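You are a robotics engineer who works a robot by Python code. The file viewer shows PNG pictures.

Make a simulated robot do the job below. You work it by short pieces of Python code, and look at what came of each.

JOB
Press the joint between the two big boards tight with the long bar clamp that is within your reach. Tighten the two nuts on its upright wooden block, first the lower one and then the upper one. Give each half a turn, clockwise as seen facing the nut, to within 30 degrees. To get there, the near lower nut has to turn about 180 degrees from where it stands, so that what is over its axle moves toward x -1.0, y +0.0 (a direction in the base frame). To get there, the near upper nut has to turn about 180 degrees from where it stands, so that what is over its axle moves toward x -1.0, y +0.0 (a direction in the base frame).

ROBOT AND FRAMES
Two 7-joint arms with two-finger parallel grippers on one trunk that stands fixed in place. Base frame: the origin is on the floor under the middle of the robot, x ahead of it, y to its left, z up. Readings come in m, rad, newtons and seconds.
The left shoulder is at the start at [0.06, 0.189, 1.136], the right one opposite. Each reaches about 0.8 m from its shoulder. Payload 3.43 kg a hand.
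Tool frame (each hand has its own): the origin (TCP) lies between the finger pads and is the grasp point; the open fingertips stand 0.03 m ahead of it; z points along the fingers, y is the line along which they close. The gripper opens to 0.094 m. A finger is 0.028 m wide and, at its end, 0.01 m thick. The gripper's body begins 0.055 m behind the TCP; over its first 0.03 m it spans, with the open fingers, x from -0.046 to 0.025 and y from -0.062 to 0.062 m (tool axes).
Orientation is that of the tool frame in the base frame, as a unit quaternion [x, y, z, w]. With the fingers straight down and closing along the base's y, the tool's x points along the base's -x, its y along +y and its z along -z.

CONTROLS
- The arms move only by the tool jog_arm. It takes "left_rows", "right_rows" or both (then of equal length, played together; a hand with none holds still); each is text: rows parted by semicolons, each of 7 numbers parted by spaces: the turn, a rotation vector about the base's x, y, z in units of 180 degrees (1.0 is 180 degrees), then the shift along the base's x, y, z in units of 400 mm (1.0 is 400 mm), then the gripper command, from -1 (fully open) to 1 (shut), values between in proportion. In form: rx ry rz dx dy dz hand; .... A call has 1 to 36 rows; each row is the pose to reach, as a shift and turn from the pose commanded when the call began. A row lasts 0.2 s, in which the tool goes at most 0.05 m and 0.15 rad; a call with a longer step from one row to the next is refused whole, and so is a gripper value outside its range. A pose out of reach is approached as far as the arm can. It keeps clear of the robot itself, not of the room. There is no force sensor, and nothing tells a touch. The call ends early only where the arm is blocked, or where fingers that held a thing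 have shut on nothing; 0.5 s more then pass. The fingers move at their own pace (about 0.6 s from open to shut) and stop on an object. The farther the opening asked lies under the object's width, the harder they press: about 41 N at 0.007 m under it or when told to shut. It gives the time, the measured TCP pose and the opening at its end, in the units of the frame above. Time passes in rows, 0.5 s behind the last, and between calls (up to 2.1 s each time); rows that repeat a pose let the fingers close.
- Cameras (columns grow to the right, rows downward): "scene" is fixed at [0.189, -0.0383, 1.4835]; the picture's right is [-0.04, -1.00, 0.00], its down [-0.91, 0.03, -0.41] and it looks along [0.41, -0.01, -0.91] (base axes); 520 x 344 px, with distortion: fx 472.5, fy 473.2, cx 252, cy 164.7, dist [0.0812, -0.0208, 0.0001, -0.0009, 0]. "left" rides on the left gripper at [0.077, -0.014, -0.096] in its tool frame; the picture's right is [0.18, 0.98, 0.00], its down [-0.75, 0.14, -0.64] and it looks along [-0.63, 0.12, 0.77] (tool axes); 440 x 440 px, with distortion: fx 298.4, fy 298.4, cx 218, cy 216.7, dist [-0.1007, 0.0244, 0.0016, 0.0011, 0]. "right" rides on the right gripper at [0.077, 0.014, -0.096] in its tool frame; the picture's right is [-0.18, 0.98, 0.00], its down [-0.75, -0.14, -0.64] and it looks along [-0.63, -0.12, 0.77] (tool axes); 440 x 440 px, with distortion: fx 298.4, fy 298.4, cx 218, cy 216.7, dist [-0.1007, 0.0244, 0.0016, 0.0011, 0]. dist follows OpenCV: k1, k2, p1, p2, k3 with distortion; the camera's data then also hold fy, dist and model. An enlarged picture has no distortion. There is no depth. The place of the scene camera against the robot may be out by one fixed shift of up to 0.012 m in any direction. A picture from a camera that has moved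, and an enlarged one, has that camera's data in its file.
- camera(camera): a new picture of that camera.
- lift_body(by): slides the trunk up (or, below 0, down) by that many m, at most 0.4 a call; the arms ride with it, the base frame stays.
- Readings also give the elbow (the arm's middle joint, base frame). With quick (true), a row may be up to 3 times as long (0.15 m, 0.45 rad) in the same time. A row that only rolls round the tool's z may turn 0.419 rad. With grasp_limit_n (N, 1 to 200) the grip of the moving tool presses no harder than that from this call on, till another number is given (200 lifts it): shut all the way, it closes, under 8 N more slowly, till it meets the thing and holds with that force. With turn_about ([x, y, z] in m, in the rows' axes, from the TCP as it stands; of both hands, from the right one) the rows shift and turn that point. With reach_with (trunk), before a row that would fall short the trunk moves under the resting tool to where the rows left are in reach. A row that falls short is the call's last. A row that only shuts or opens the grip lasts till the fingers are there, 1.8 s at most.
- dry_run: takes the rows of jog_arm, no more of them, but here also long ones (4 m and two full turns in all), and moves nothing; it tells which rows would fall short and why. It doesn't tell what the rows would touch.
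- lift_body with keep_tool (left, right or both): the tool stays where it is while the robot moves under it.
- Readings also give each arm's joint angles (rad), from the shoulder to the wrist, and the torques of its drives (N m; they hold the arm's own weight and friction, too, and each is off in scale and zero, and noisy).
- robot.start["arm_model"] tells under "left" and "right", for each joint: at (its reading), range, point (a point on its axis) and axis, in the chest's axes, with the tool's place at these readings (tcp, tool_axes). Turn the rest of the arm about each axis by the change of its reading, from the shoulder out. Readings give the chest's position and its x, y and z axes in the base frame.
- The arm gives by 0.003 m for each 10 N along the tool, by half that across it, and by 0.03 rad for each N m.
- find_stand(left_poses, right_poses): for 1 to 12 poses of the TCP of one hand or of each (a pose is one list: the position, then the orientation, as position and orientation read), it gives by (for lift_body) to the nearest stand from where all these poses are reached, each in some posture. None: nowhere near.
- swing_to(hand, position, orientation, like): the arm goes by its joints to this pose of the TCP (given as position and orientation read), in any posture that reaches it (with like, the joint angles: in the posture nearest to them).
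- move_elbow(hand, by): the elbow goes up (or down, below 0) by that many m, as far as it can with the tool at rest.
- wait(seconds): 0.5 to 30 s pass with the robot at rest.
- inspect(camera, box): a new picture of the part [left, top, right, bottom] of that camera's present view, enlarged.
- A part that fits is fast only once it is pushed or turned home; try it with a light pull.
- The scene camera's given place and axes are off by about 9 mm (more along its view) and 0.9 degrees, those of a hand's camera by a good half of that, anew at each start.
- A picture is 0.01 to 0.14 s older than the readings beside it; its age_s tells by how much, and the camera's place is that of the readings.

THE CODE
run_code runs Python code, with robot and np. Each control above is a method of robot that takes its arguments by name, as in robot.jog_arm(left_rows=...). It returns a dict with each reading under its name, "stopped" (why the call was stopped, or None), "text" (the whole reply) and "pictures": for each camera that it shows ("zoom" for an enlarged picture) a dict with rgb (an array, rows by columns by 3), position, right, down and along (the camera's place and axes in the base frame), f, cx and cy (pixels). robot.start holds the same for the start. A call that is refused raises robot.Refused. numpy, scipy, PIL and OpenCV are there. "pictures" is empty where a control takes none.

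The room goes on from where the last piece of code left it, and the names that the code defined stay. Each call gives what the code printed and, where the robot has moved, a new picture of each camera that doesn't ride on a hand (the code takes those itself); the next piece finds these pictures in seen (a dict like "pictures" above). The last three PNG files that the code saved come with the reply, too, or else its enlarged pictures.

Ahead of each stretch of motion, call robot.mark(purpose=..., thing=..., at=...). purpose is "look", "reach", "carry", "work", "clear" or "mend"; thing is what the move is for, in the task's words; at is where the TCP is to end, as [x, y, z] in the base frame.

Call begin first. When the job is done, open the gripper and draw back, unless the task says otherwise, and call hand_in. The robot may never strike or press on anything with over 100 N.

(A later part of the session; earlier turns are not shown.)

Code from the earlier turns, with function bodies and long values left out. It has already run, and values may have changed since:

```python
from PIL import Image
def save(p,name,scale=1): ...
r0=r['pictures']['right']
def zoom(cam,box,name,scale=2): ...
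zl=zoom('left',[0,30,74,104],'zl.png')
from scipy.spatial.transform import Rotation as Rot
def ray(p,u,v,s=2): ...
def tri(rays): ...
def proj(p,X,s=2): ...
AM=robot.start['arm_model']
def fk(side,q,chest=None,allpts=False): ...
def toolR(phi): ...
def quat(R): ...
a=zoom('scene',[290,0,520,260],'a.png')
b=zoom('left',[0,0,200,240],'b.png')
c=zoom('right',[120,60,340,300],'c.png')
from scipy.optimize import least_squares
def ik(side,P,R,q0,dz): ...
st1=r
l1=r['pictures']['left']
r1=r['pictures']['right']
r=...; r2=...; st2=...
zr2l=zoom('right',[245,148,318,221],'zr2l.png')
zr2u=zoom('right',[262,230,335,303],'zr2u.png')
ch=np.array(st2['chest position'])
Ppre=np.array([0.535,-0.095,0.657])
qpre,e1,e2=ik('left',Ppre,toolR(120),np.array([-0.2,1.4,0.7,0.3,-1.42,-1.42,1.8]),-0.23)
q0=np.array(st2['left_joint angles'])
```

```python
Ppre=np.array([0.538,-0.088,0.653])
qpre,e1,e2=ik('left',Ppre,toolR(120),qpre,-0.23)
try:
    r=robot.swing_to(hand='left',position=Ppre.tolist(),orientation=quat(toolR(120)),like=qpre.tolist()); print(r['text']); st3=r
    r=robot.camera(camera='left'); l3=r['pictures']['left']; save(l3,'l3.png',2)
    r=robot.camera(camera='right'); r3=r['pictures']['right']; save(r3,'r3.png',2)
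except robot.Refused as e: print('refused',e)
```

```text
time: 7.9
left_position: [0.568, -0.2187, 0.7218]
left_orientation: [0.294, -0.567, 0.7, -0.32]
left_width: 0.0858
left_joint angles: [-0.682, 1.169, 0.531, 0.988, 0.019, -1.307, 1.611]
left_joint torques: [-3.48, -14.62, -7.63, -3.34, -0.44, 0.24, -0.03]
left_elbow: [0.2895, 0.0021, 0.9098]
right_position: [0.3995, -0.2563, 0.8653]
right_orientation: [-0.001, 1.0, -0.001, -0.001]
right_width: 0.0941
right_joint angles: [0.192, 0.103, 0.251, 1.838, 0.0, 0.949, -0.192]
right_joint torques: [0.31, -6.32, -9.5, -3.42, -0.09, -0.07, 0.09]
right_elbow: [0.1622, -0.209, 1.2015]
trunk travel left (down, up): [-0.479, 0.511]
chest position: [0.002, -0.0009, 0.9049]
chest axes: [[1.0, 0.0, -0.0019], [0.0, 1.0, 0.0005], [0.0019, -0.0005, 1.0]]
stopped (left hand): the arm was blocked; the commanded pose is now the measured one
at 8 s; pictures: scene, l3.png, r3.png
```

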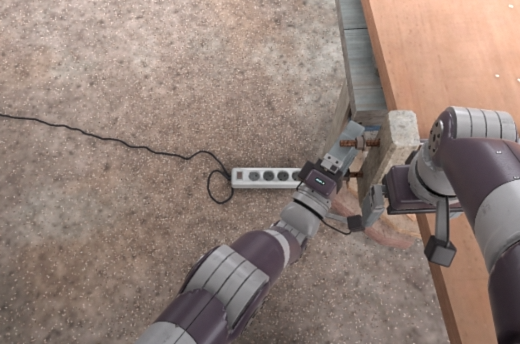

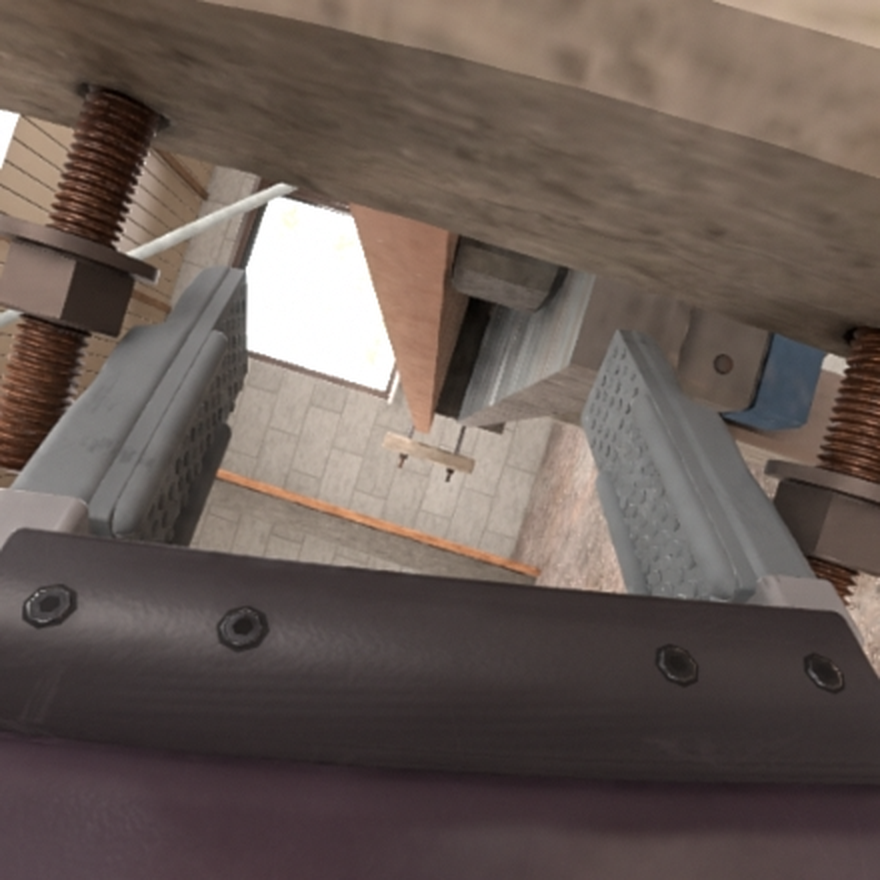

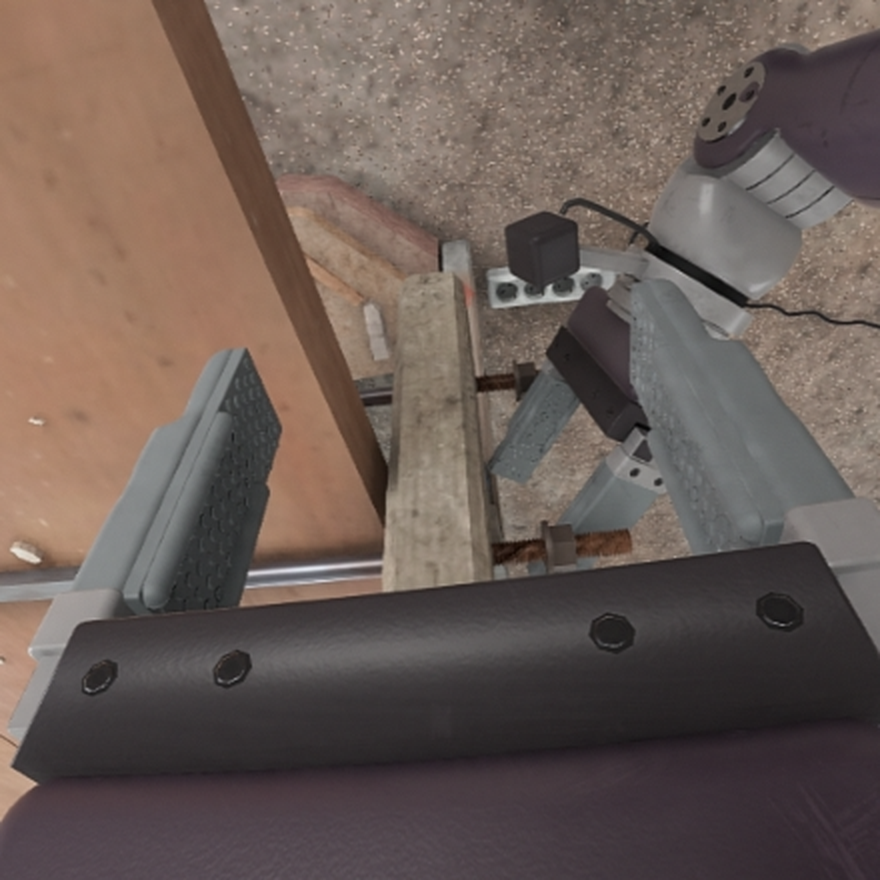

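```python
a3=zoom('scene',[290,95,440,245],'a3.png')
c3=zoom('right',[170,110,360,300],'c3.png')
r=robot.camera(camera='left'); l3b=r['pictures']['left']; save(l3b,'l3b.png',2); print(r['text'])
R3=Rot.from_quat(st3['left_orientation']).as_matrix();P3=np.array(st3['left_position']);print(R3)
for nm,X in dict(lt=[0.54,-0.192,0.65],lf=[0.54,-0.219,0.65],lw=[0.54,-0.231,0.65],ut=[0.54,-0.192,0.786],uf=[0.54,-0.219,0.786],uw=[0.54,-0.231,0.786]).items():
    print(nm,R3.T@(np.array(X)-P3))
for s in (-1,1):
    for z in (0.03,0,-0.03,-0.055):
        print(s,z,P3+R3@[0.014,s*0.055,z],P3+R3@[-0.014,s*0.055,z])
```

```text
a3.png {'position': [0.189, -0.0383, 1.4835], 'right': [-0.0363, -0.9993, 0.0], 'down': [-0.9119, 0.0331, -0.409], 'along': [0.4087, -0.0148, -0.9125], 'f': 1095.9, 'cx': 0.2, 'cy': 161.0, 'age_s': 0.096} (347, 520, 3)
c3.png {'position': [0.3213, -0.2401, 0.9626], 'right': [0.1834, 0.9831, 0.0015], 'down': [0.7546, -0.1418, 0.6405], 'along': [0.6299, -0.1163, -0.7678], 'f': 669.2, 'cx': 110.0, 'cy': 248.2, 'age_s': 0.04} (440, 440, 3)
taken
[[-0.6225  0.1146  0.7742]
 [-0.7811 -0.1525 -0.6054]
 [ 0.0487 -0.9816  0.1844]]
lt [-0.0069  0.0632 -0.0511]
lf [ 0.0142  0.0673 -0.0347]
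lw [ 0.0235  0.0691 -0.0275]
ut [-0.0003 -0.0703 -0.026 ]
uf [ 0.0208 -0.0662 -0.0097]
uw [ 0.0302 -0.0644 -0.0024]
-1 0.03 [ 0.5762 -0.2394  0.782 ] [ 0.5936 -0.2175  0.7806]
-1 0 [ 0.553  -0.2212  0.7765] [ 0.5704 -0.1994  0.7751]
-1 -0.03 [ 0.5298 -0.2031  0.7709] [ 0.5472 -0.1812  0.7696]
-1 -0.055 [ 0.5104 -0.1879  0.7663] [ 0.5278 -0.1661  0.765 ]
1 0.03 [ 0.5888 -0.2562  0.674 ] [ 0.6062 -0.2343  0.6727]
1 0 [ 0.5656 -0.238   0.6685] [ 0.583  -0.2162  0.6671]
1 -0.03 [ 0.5424 -0.2199  0.663 ] [ 0.5598 -0.198   0.6616]
1 -0.055 [ 0.523  -0.2047  0.6583] [ 0.5404 -0.1829  0.657 ]
at 8 s; pictures: a3.png, c3.png, l3b.png
```

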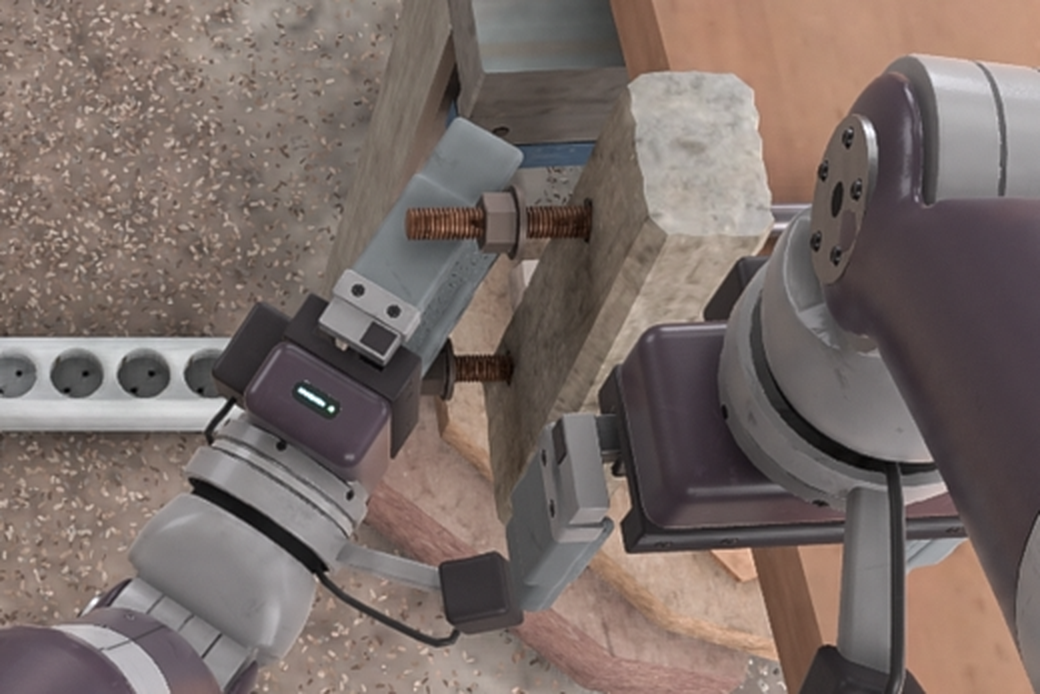

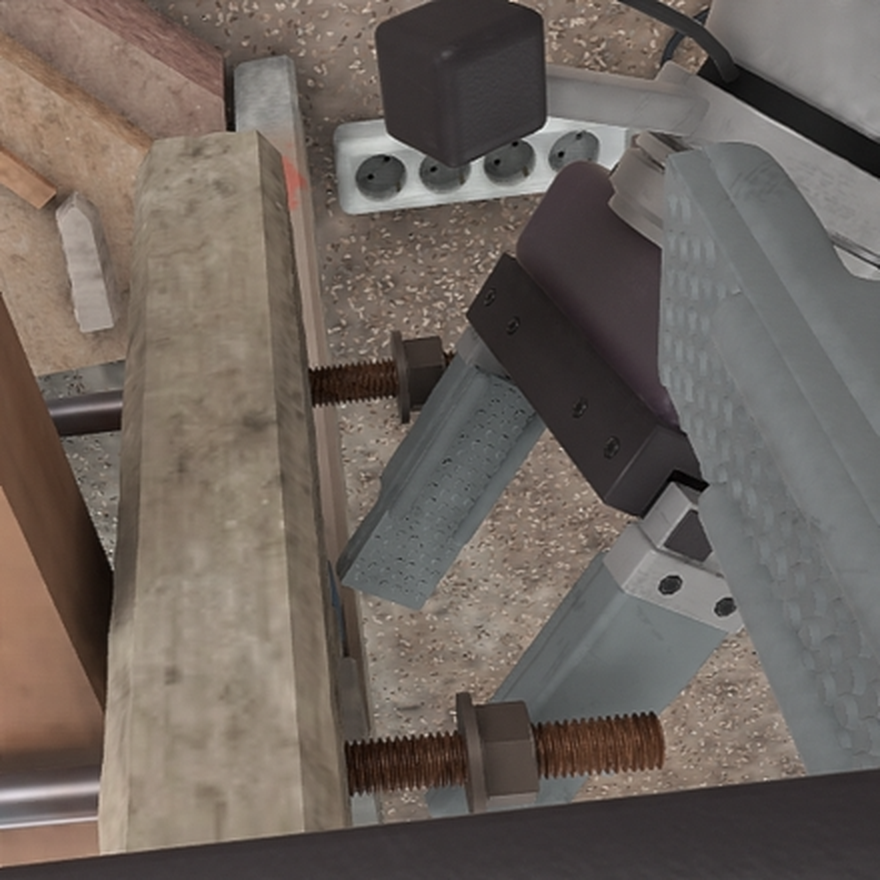

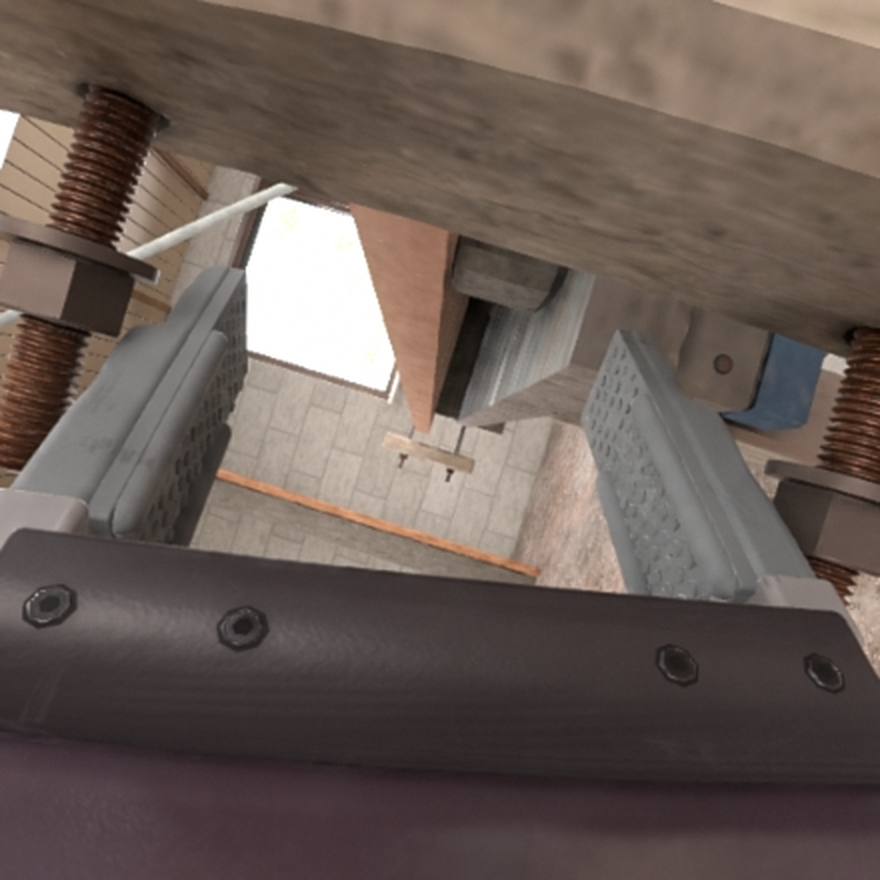

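```python
a4=zoom('scene',[290,0,520,260],'a4.png')
import cv2
def blend(p,q,name,s=2):
    g1=cv2.cvtColor(np.asarray(p['rgb']).astype('uint8'),cv2.COLOR_RGB2GRAY);g2=cv2.cvtColor(np.asarray(q['rgb']).astype('uint8'),cv2.COLOR_RGB2GRAY)
    save({'rgb':np.dstack([g1,g2,g2])},name,s)
blend(a,a4,'bl.png')
blend(r2,r3,'bl2.png')
zs4=zoom('scene',[310,130,390,195],'zs4.png')
def aty(p,u,v,ax,val):
    o,d=ray(p,u,v);return o+d*(val-o[ax])/d[ax]
print('upper tip before',aty(zr2u,730,426,0,0.54),'now',aty(c3,661,738,0,0.54))
print('upper face before',aty(zr2u,395,460,0,0.54),'now',aty(c3,535,750,0,0.54))
print('lower face before',aty(zr2l,335,446,0,0.54),'now',aty(c3,443,372,0,0.54))
```

```text
a4.png {'position': [0.189, -0.0383, 1.4835], 'right': [-0.0363, -0.9993, 0.0], 'down': [-0.9119, 0.0331, -0.409], 'along': [0.4087, -0.0148, -0.9125], 'f': 635.6, 'cx': 159.0, 'cy': 219.1, 'age_s': 0.096} (347, 520, 3)
zs4.png {'position': [0.189, -0.0383, 1.4835], 'right': [-0.0363, -0.9993, 0.0], 'down': [-0.9119, 0.0331, -0.409], 'along': [0.4087, -0.0148, -0.9125], 'f': 2526.4, 'cx': -261.9, 'cy': 185.0, 'age_s': 0.096} (347, 520, 3)
upper tip before [ 0.54   -0.1849  0.7861] now [ 0.54  -0.192  0.79 ]
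upper face before [ 0.54   -0.2102  0.7855] now [ 0.54   -0.2165  0.7893]
lower face before [ 0.54   -0.211   0.6473] now [ 0.54   -0.2177  0.6559]
at 8 s; pictures: bl.png, bl2.png, zs4.png
```

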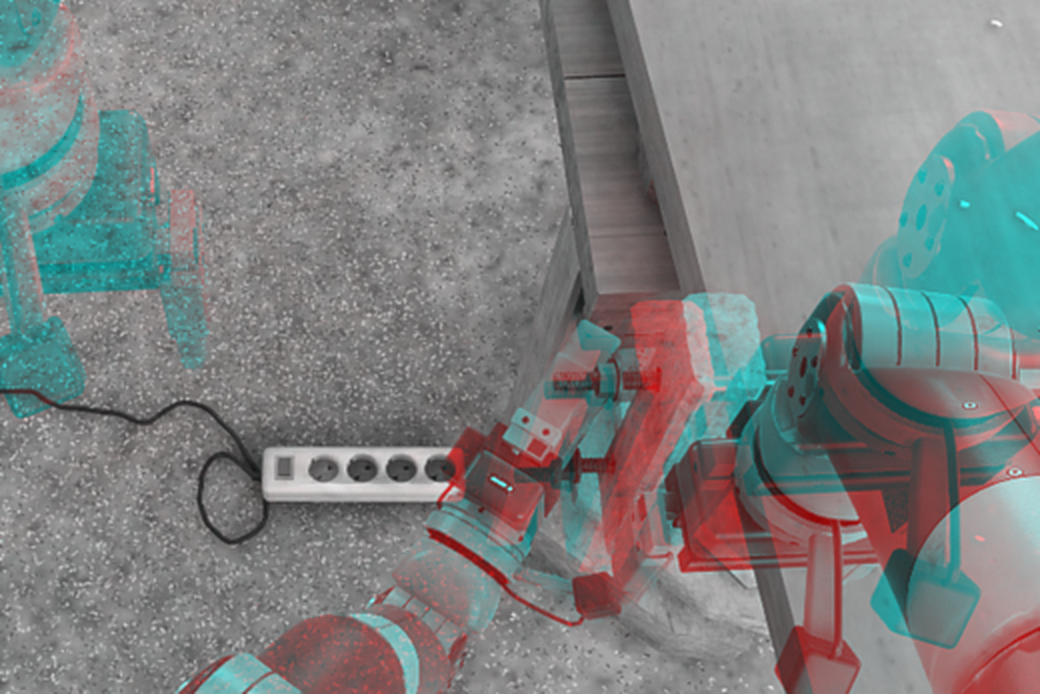

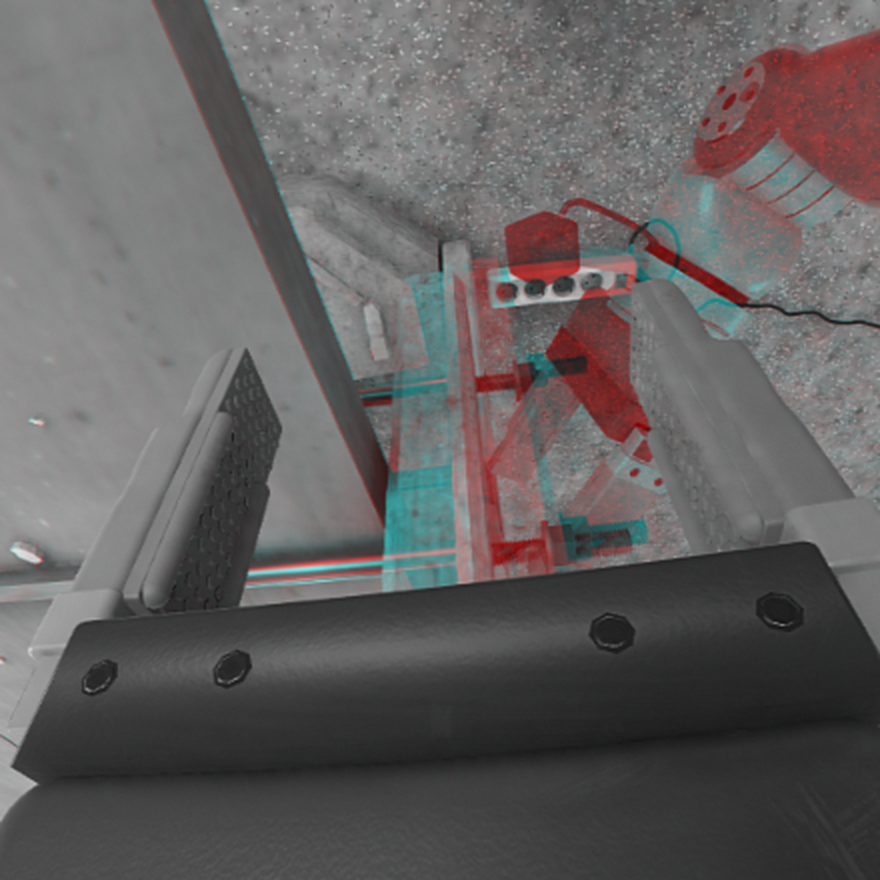

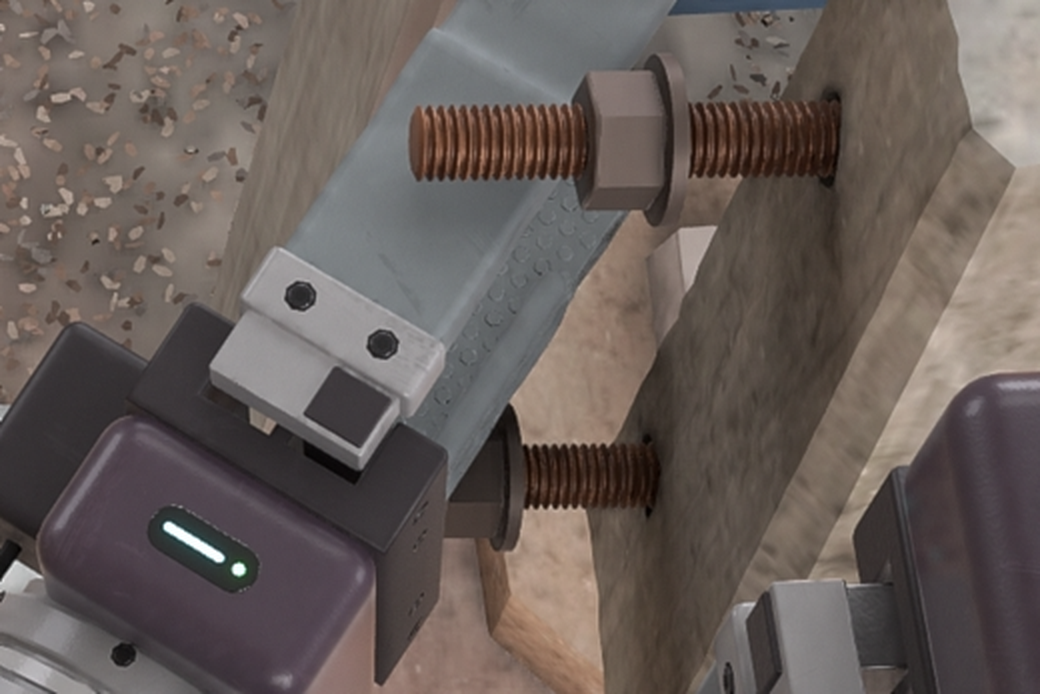

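```python
from scipy.spatial.transform import Slerp
cmdP=P3.copy(); cmdR=R3.copy(); log=[]
def g(w): return float(np.clip(1-2*w/0.094,-1,1))
def mkrows(path):
    out=[];prev=np.zeros(3)
    for P,R,w in path:
        rv=Rot.from_matrix(R@cmdR.T).as_rotvec()
        n=np.linalg.norm(rv)
        if n>2 and rv@prev<0: rv=rv*(n-2*np.pi)/n
        prev=rv
        out.append(' '.join('%.5f'%v for v in np.r_[rv/np.pi,(np.array(P)-cmdP)/0.4,g(w)]))
    return '; '.join(out)
def go(path,**k):
    global cmdP,cmdR
    r=robot.jog_arm(left_rows=mkrows(path),**k)
    Pm=np.array(r['left_position']);Rm=Rot.from_quat(r['left_orientation']).as_matrix()
    if r['stopped']: print('STOPPED',r['stopped']); cmdP,cmdR=Pm,Rm
    else: cmdP,cmdR=np.array(path[-1][0],float),path[-1][1]
    log.append((cmdP.copy(),cmdR.copy(),r))
    print('t',r['time'],'P',Pm,'err',Pm-cmdP,'roterr',np.degrees(Rot.from_matrix(Rm@cmdR.T).as_rotvec()),'w',r['left_width'])
    print(' q',r['left_joint angles'],'tau',r['left_joint torques'],'chest',r['chest position'],'right',r['right_position'])
    return r
def ss(t): t=np.clip(t,0,1); return t*t*(3-2*t)
def slerp(Ra,Rb,t): return Rot.from_rotvec(Rot.from_matrix(Rb@Ra.T).as_rotvec()*t).as_matrix()@Ra
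def boxd(X,lo,hi): return np.linalg.norm(np.maximum(np.maximum(np.array(lo)-X,X-np.array(hi)),0),axis=1)
def clear(P,R,w,pts,rad):
    X=(pts-P)@R;h=w/2
    d=[boxd(X,[-.014,h,-.055],[.014,h+.017,.03]),boxd(X,[-.014,-h-.017,-.055],[.014,-h,.03]),boxd(X,[-.046,-.052,-.12],[.025,.052,-.055]),boxd(X,[.055,-.04,-.13],[.11,.012,-.078])]
    return [round(float((x-rad).min()),4) for x in d]
pts=[];rad=[]
for zc in (0.65,0.786):
    for y in np.arange(-0.196,-0.26,-0.003):
        pts.append([0.543,y,zc]);rad.append(0.013 if -0.232<y<-0.222 else 0.006)
for z in np.arange(0.6,0.86,0.01):
    for x in np.linspace(0.52,0.566,6): pts.append([x,-0.258,z]);rad.append(0)
pts=np.array(pts);rad=np.array(rad)
Pout=np.array([0.541,-0.125,0.719]);path=[]
path+= [(P3+[0,0,0.0005],R3,0.07),(P3+[0,0.001,0.001],R3,0.07)]
N=20
for i in range(1,N+1):
    t=i/N
    R=slerp(R3,toolR(90),ss((t-0.15)/0.8)); R=R@Rot.from_rotvec([0,0,np.radians(90)*np.clip((t-0.35)/0.65,0,1)]).as_matrix()
    path.append((P3+[0,0.001,0.001]+(Pout-P3-[0,0.001,0.001])*ss(t/0.7),R,0.07 if t<0.7 else 0.085))
for P,R,w in path: print(P,clear(P,R,w,pts,rad))
print(max(Rot.from_matrix(path[i+1][1]@path[i][1].T).magnitude() for i in range(len(path)-1)))
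print(robot.dry_run(left_rows=mkrows(path))['text'])
```

```text
[ 0.568  -0.2187  0.7223] [0.0038, 0.0021, 0.0093, 0.0614]
[ 0.568  -0.2177  0.7228] [0.0045, 0.0019, 0.0101, 0.062]
[ 0.5676 -0.2163  0.7227] [0.0049, 0.0023, 0.0109, 0.0632]
[ 0.5665 -0.2126  0.7226] [0.0059, 0.0034, 0.0134, 0.0664]
[ 0.5648 -0.2068  0.7224] [0.0079, 0.0056, 0.0176, 0.0713]
[ 0.5626 -0.1993  0.722 ] [0.01, 0.0071, 0.0235, 0.0784]
[ 0.5601 -0.1907  0.7217] [0.0114, 0.0069, 0.0311, 0.0848]
[ 0.5574 -0.1812  0.7213] [0.0133, 0.0082, 0.0404, 0.0895]
[ 0.5545 -0.1714  0.7209] [0.0163, 0.0105, 0.0511, 0.0964]
[ 0.5516 -0.1615  0.7205] [0.022, 0.0089, 0.0626, 0.1013]
[ 0.5489 -0.152   0.7201] [0.0286, 0.012, 0.0758, 0.1084]
[ 0.5464 -0.1434  0.7198] [0.0346, 0.0199, 0.0889, 0.1167]
[ 0.5442 -0.1359  0.7194] [0.0415, 0.0272, 0.1009, 0.1252]
[ 0.5425 -0.1301  0.7192] [0.0477, 0.0327, 0.1106, 0.1326]
[ 0.5414 -0.1264  0.7191] [0.0523, 0.0382, 0.1176, 0.1381]
[ 0.541 -0.125  0.719] [0.055, 0.0439, 0.1213, 0.141]
[ 0.541 -0.125  0.719] [0.0571, 0.0491, 0.1216, 0.142]
[ 0.541 -0.125  0.719] [0.0593, 0.0544, 0.1216, 0.1426]
[ 0.541 -0.125  0.719] [0.062, 0.06, 0.1216, 0.1429]
[ 0.541 -0.125  0.719] [0.0652, 0.0653, 0.1216, 0.143]
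[ 0.541 -0.125  0.719] [0.0692, 0.0701, 0.1217, 0.143]
[ 0.541 -0.125  0.719] [0.0723, 0.0744, 0.1217, 0.143]
0.14531130834093992
every row is in reach
at 8 s; pictures: scene
```

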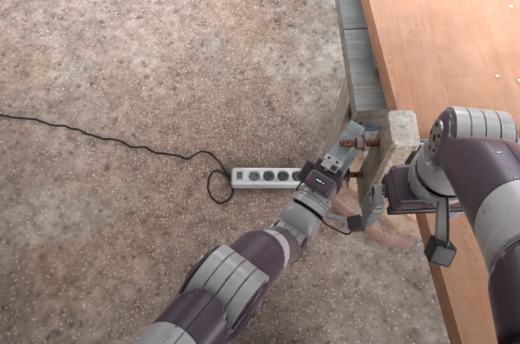

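```python
path=[(P3+[0,0,0.0005],R3,0.055),(P3+[0,0.001,0.001],R3,0.055)]
for i in range(1,N+1):
    t=i/N
    R=slerp(R3,toolR(90),ss((t-0.15)/0.8)); R=R@Rot.from_rotvec([0,0,np.radians(90)*np.clip((t-0.35)/0.65,0,1)]).as_matrix()
    path.append((P3+[0,0.001,0.001]+(Pout-P3-[0,0.001,0.001])*ss(t/0.85),R,0.055 if t<0.8 else 0.08))
print(np.min([clear(P,R,w,pts,rad) for P,R,w in path],axis=0))
robot.mark(purpose='mend',thing='upright wooden block',at=Pout.tolist())
st4=go(path)
r=robot.camera(camera='left'); l4=r['pictures']['left']; save(l4,'l4.png',2)
r=robot.camera(camera='right'); r4=r['pictures']['right']; save(r4,'r4.png',2)
zs5=zoom('scene',[310,130,390,195],'zs5.png')
```

```text
[0.0113 0.0085 0.0093 0.0614]
t 14.0 P [ 0.5376 -0.127   0.7169] err [-0.0034 -0.002  -0.0021] roterr [-0.1146  1.3749 -2.1769] w 0.0805
 q [-0.225, 1.201, 0.518, 0.738, -1.424, -1.457, 0.696] tau [-1.35, -17.88, -9.61, -4.88, 0.57, -0.61, -0.11] chest [0.0021, -0.0006, 0.9076] right [0.3982, -0.2555, 0.8659]
zs5.png {'position': [0.189, -0.0383, 1.4835], 'right': [-0.0363, -0.9993, 0.0], 'down': [-0.9119, 0.0331, -0.409], 'along': [0.4087, -0.0148, -0.9125], 'f': 2526.4, 'cx': -261.9, 'cy': 185.0, 'age_s': 0.062} (347, 520, 3)
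at 14 s; pictures: scene, l4.png, r4.png, zs5.png
```

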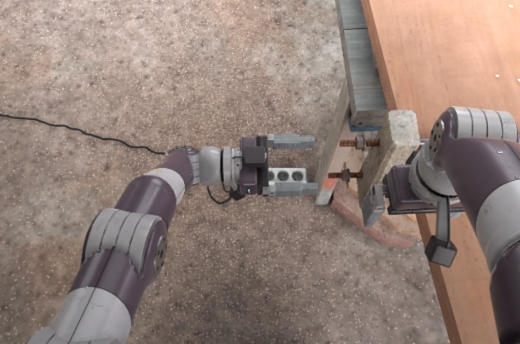

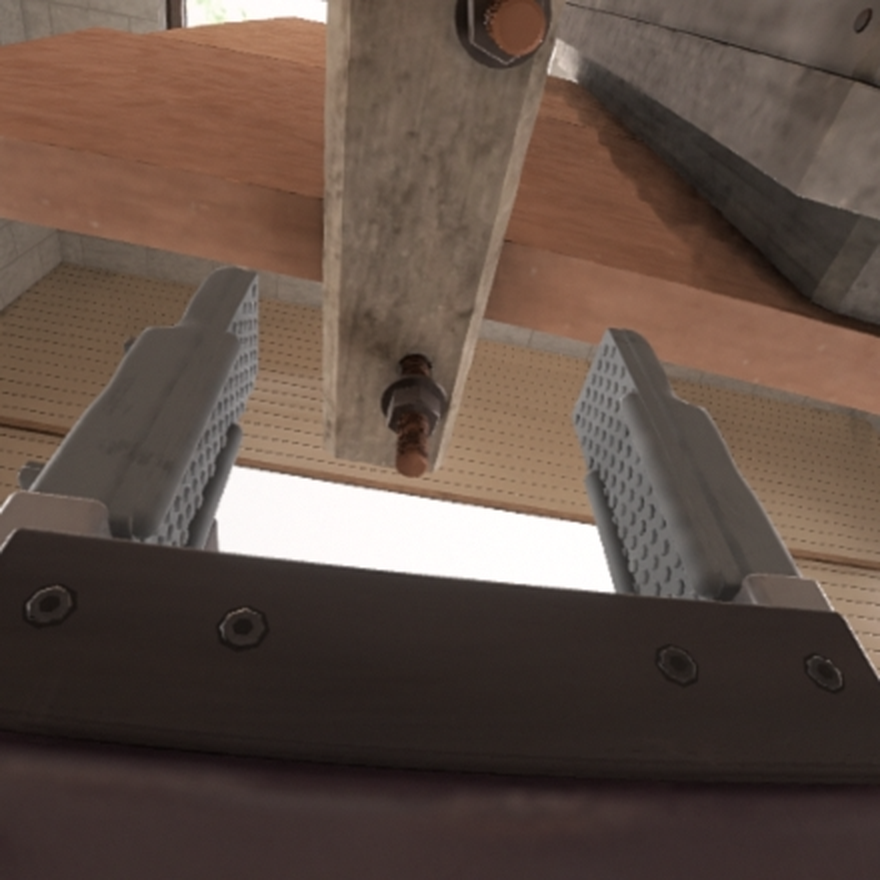

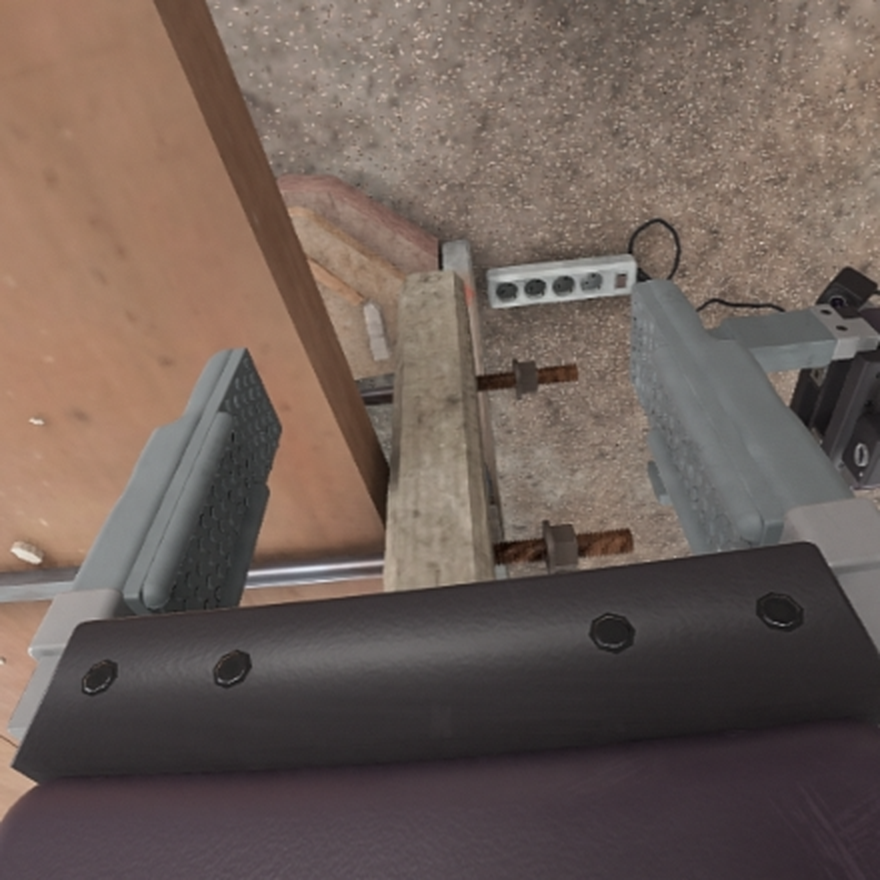

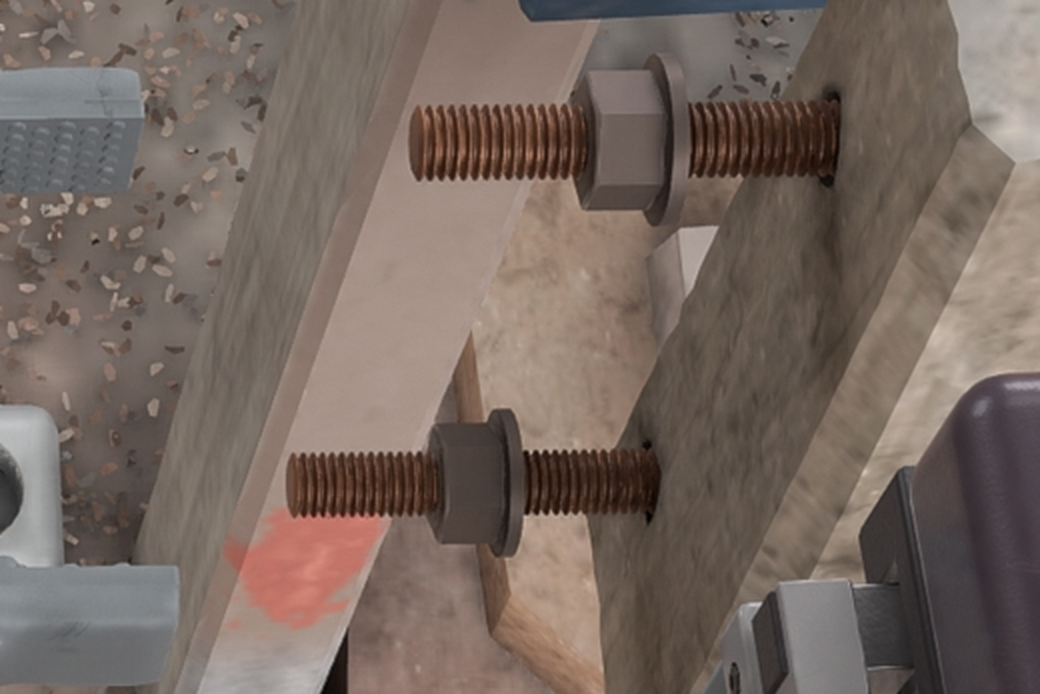

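```python
zl4l=zoom('left',[210,0,290,80],'zl4l.png')
zl4u=zoom('left',[160,165,240,245],'zl4u.png')
zr4l=zoom('right',[230,150,303,223],'zr4l.png')
```

```text
zl4l.png {'position': [0.5262, -0.0311, 0.6412], 'right': [0.9774, -0.0399, -0.2076], 'down': [0.185, 0.6369, 0.7485], 'along': [0.1023, -0.77, 0.6299], 'f': 1452.3, 'cx': 55.6, 'cy': 1120.9, 'age_s': 0.053} (440, 440, 3)
zl4u.png {'position': [0.5262, -0.0311, 0.6412], 'right': [0.9774, -0.0399, -0.2076], 'down': [0.185, 0.6369, 0.7485], 'along': [0.1023, -0.77, 0.6299], 'f': 1628.9, 'cx': 319.3, 'cy': 284.5, 'age_s': 0.053} (440, 440, 3)
zr4l.png {'position': [0.3218, -0.2416, 0.9626], 'right': [0.1837, 0.983, 0.0017], 'down': [0.7544, -0.1421, 0.6409], 'along': [0.6302, -0.1165, -0.7676], 'f': 1771.8, 'cx': -71.5, 'cy': 402.1, 'age_s': 0.04} (440, 440, 3)
at 14 s; pictures: zl4l.png, zl4u.png, zr4l.png
```

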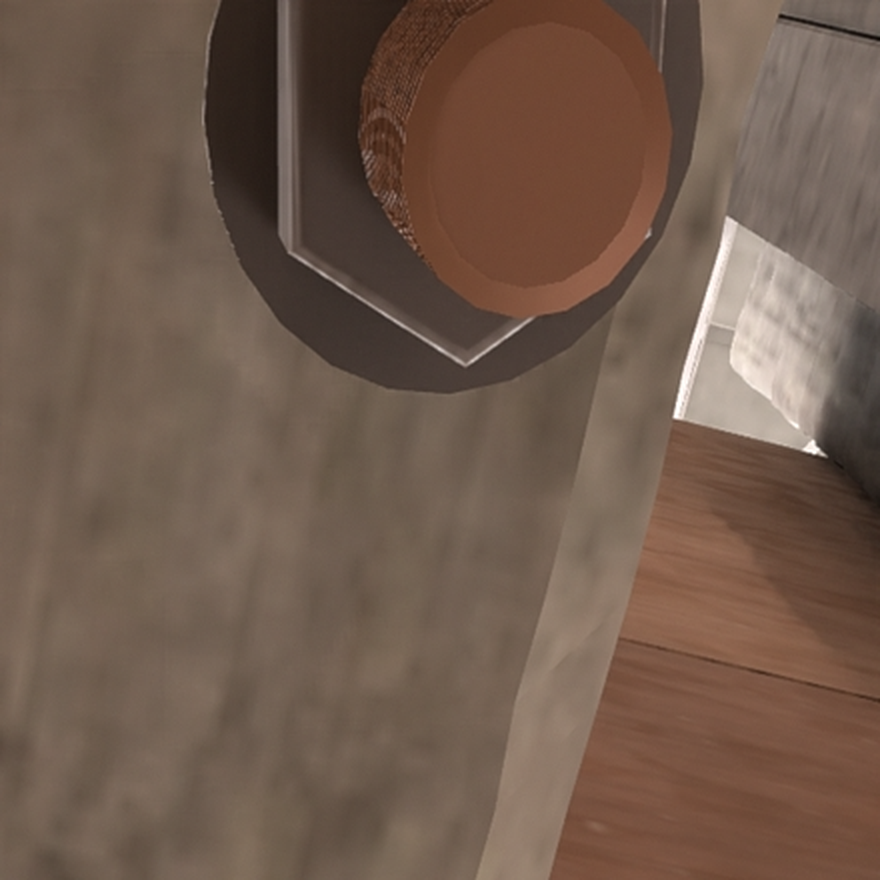

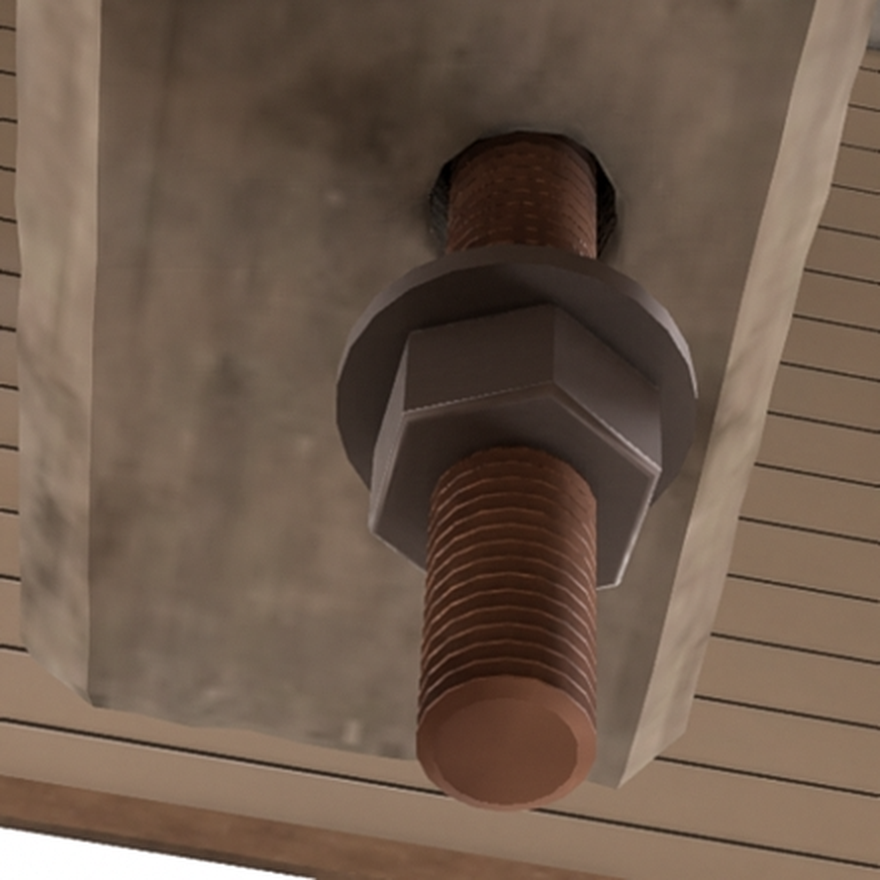

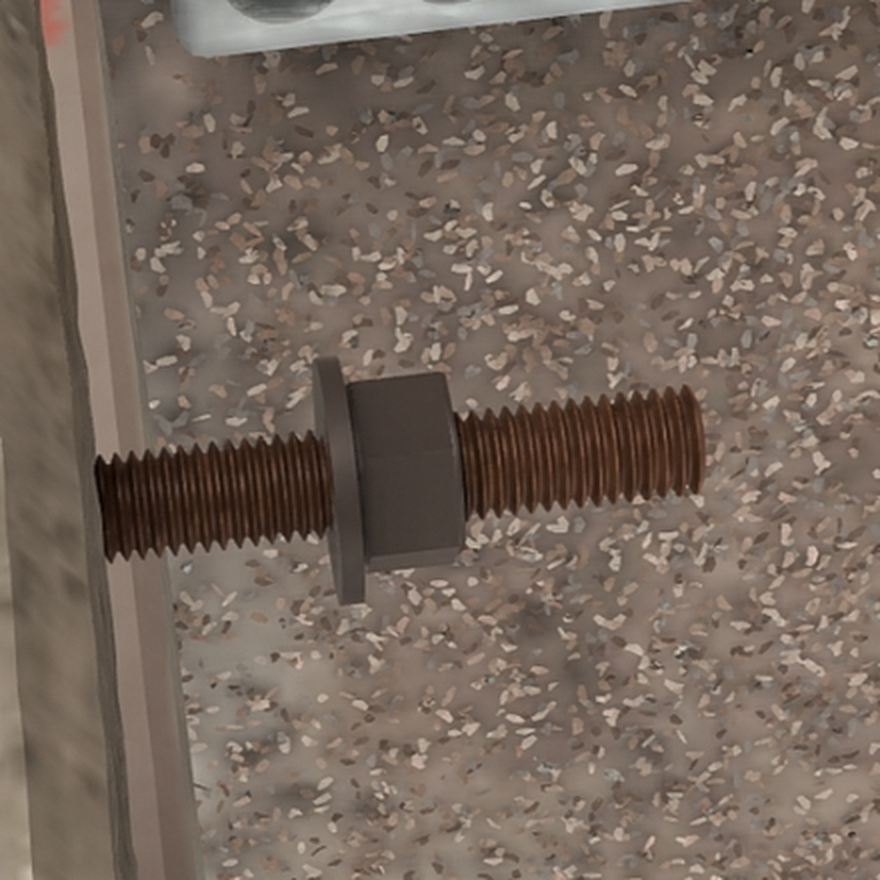

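```python
zr4u=zoom('right',[245,230,325,310],'zr4u.png')
zl4b=zoom('left',[110,0,350,240],'zl4b.png')
zr4b=zoom('right',[150,120,330,300],'zr4b.png')
```

```text
zr4u.png {'position': [0.3218, -0.2416, 0.9626], 'right': [0.1837, 0.983, 0.0017], 'down': [0.7544, -0.1421, 0.6409], 'along': [0.6302, -0.1165, -0.7676], 'f': 1597.2, 'cx': -144.5, 'cy': -70.2, 'age_s': 0.04} (440, 440, 3)
zl4b.png {'position': [0.5262, -0.0311, 0.6412], 'right': [0.9774, -0.0399, -0.2076], 'down': [0.185, 0.6369, 0.7485], 'along': [0.1023, -0.77, 0.6299], 'f': 510.2, 'cx': 198.1, 'cy': 399.0, 'age_s': 0.053} (440, 440, 3)
zr4b.png {'position': [0.3218, -0.2416, 0.9626], 'right': [0.1837, 0.983, 0.0017], 'down': [0.7544, -0.1421, 0.6409], 'along': [0.6302, -0.1165, -0.7676], 'f': 713.2, 'cx': 165.5, 'cy': 237.0, 'age_s': 0.04} (440, 440, 3)
at 14 s; pictures: zr4u.png, zl4b.png, zr4b.png
```

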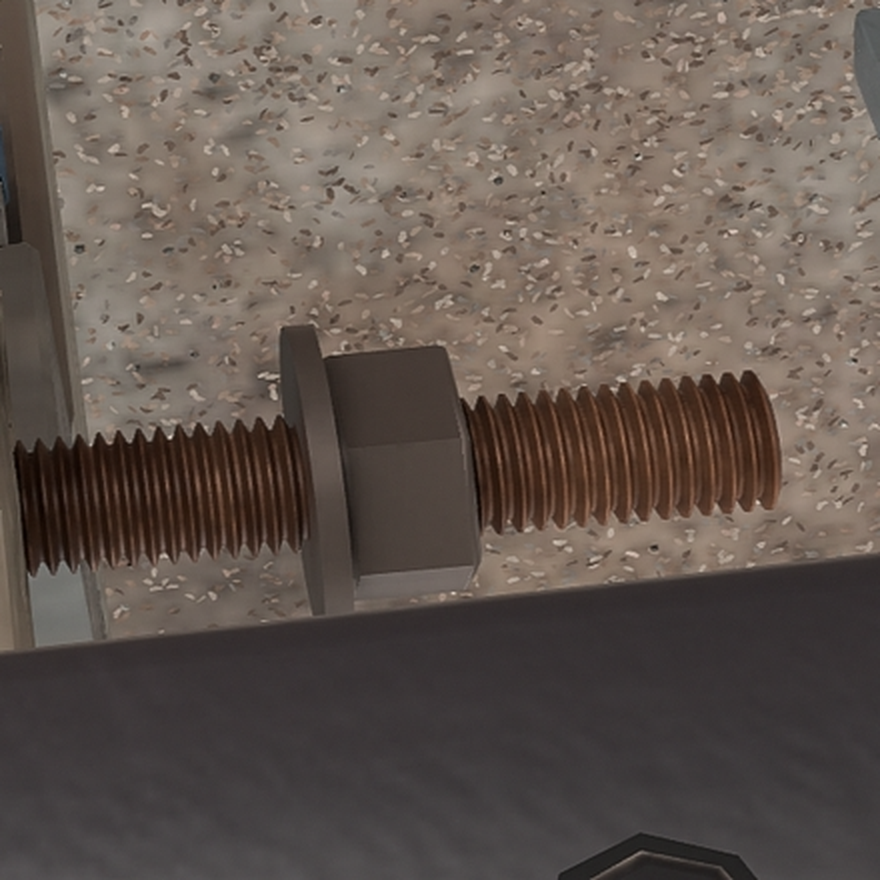

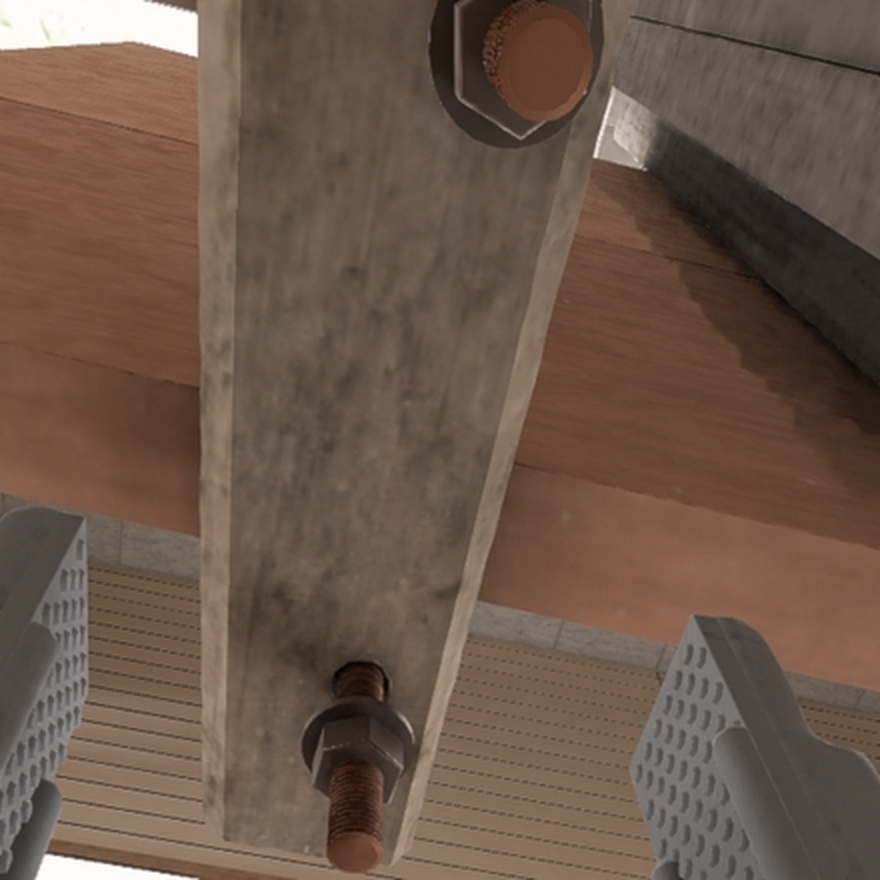

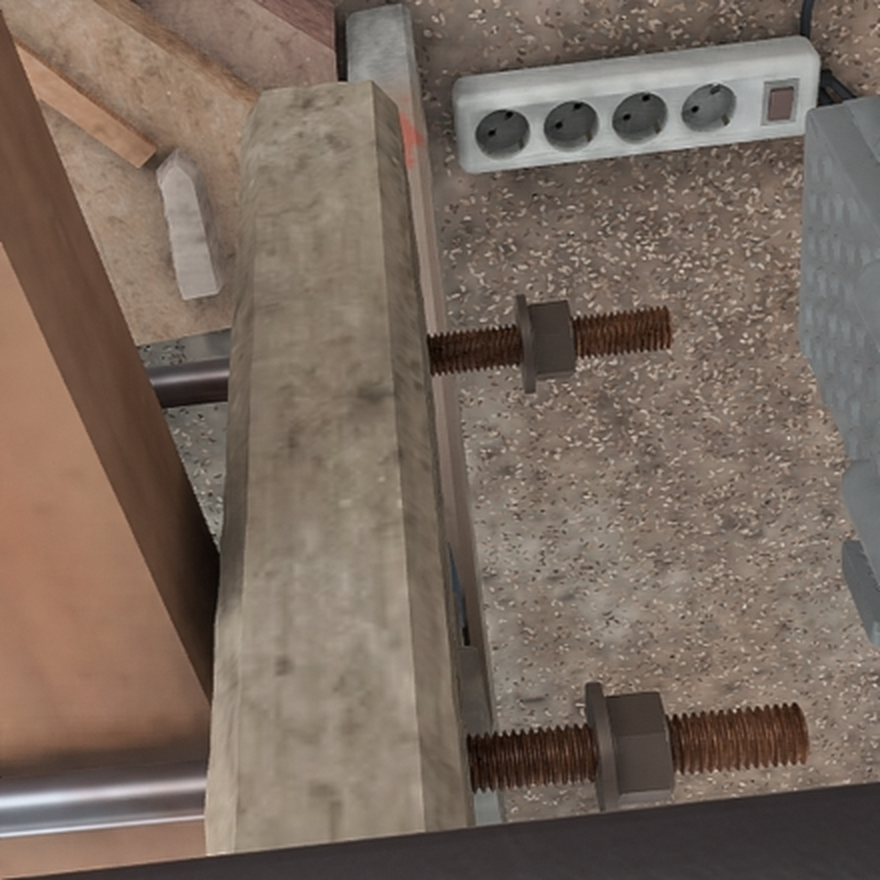

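```python
print('lower tip',tri([ray(zl4l,538,154),ray(zr4l,701,439)]))
print('upper tip',tri([ray(zl4u,506,750),ray(zr4u,772,439)]))
LT=tri([ray(zl4l,538,154),ray(zr4l,701,439)])[0];UT=tri([ray(zl4u,506,750),ray(zr4u,772,439)])[0]
V=np.array([aty(zl4l,u,v,1,LT[1]-0.026) for u,v in [(289,252),(466,365),(651,236)]]);print(V)
cc=V[0]+V[2]-V[1];print('ctr',cc,[ (np.degrees(np.arctan2(-(v-cc)[0],(v-cc)[2])).round(1),np.linalg.norm(v-cc).round(4)) for v in V])
V=np.array([aty(zl4u,u,v,1,UT[1]-0.026) for u,v in [(369,528),(404,411),(553,381),(661,470),(620,585)]]);print(V)
cc=(V[0]+V[3]+V[1]+V[4])/4;print('ctr',cc,[ (np.degrees(np.arctan2(-(v-cc)[0],(v-cc)[2])).round(1),np.linalg.norm(v-cc).round(4)) for v in V])
def enh(p,box,sc=4,lo=None):
    im=np.asarray(p['rgb']).astype('float32')[box[1]//2:box[3]//2,box[0]//2:box[2]//2].mean(2)
    im=cv2.GaussianBlur(im,(0,0),1.0)
    m=np.median(im[im.shape[0]//3:2*im.shape[0]//3,im.shape[1]//3:2*im.shape[1]//3])
    im=np.clip((im/m-1)*600+128,0,255).astype('uint8')
    return cv2.resize(im,(400,520),interpolation=cv2.INTER_CUBIC)
Image.fromarray(np.vstack([np.hstack([enh(zr2l,[200,330,380,570]),enh(zr4l,[320,350,500,590]),enh(zl,[170,330,340,550])]),np.hstack([enh(zr2u,[210,310,440,620]),enh(zr4u,[300,330,510,610]),enh(zl4u,[360,260,680,620])])])).save('e.png')
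```

```text
lower tip (array([ 0.5426, -0.1925,  0.6504]), [0.002, 0.002])
upper tip (array([ 0.5419, -0.1923,  0.7901]), [0.0005, 0.0005])
[[ 0.5317 -0.2185  0.6574]
 [ 0.5423 -0.2185  0.6603]
 [ 0.5502 -0.2185  0.6526]]
ctr [ 0.5396 -0.2185  0.6497] [(np.float64(46.0), np.float64(0.011)), (np.float64(-14.5), np.float64(0.0109)), (np.float64(-74.7), np.float64(0.011))]
[[ 0.5308 -0.2183  0.7953]
 [ 0.5315 -0.2183  0.784 ]
 [ 0.5415 -0.2183  0.7788]
 [ 0.5507 -0.2183  0.7848]
 [ 0.55   -0.2183  0.7962]]
ctr [ 0.5407 -0.2183  0.7901] [(np.float64(62.4), np.float64(0.0113)), (np.float64(123.6), np.float64(0.011)), (np.float64(-176.3), np.float64(0.0113)), (np.float64(-117.9), np.float64(0.0112)), (np.float64(-56.4), np.float64(0.0111))]
at 14 s; pictures: e.png
```

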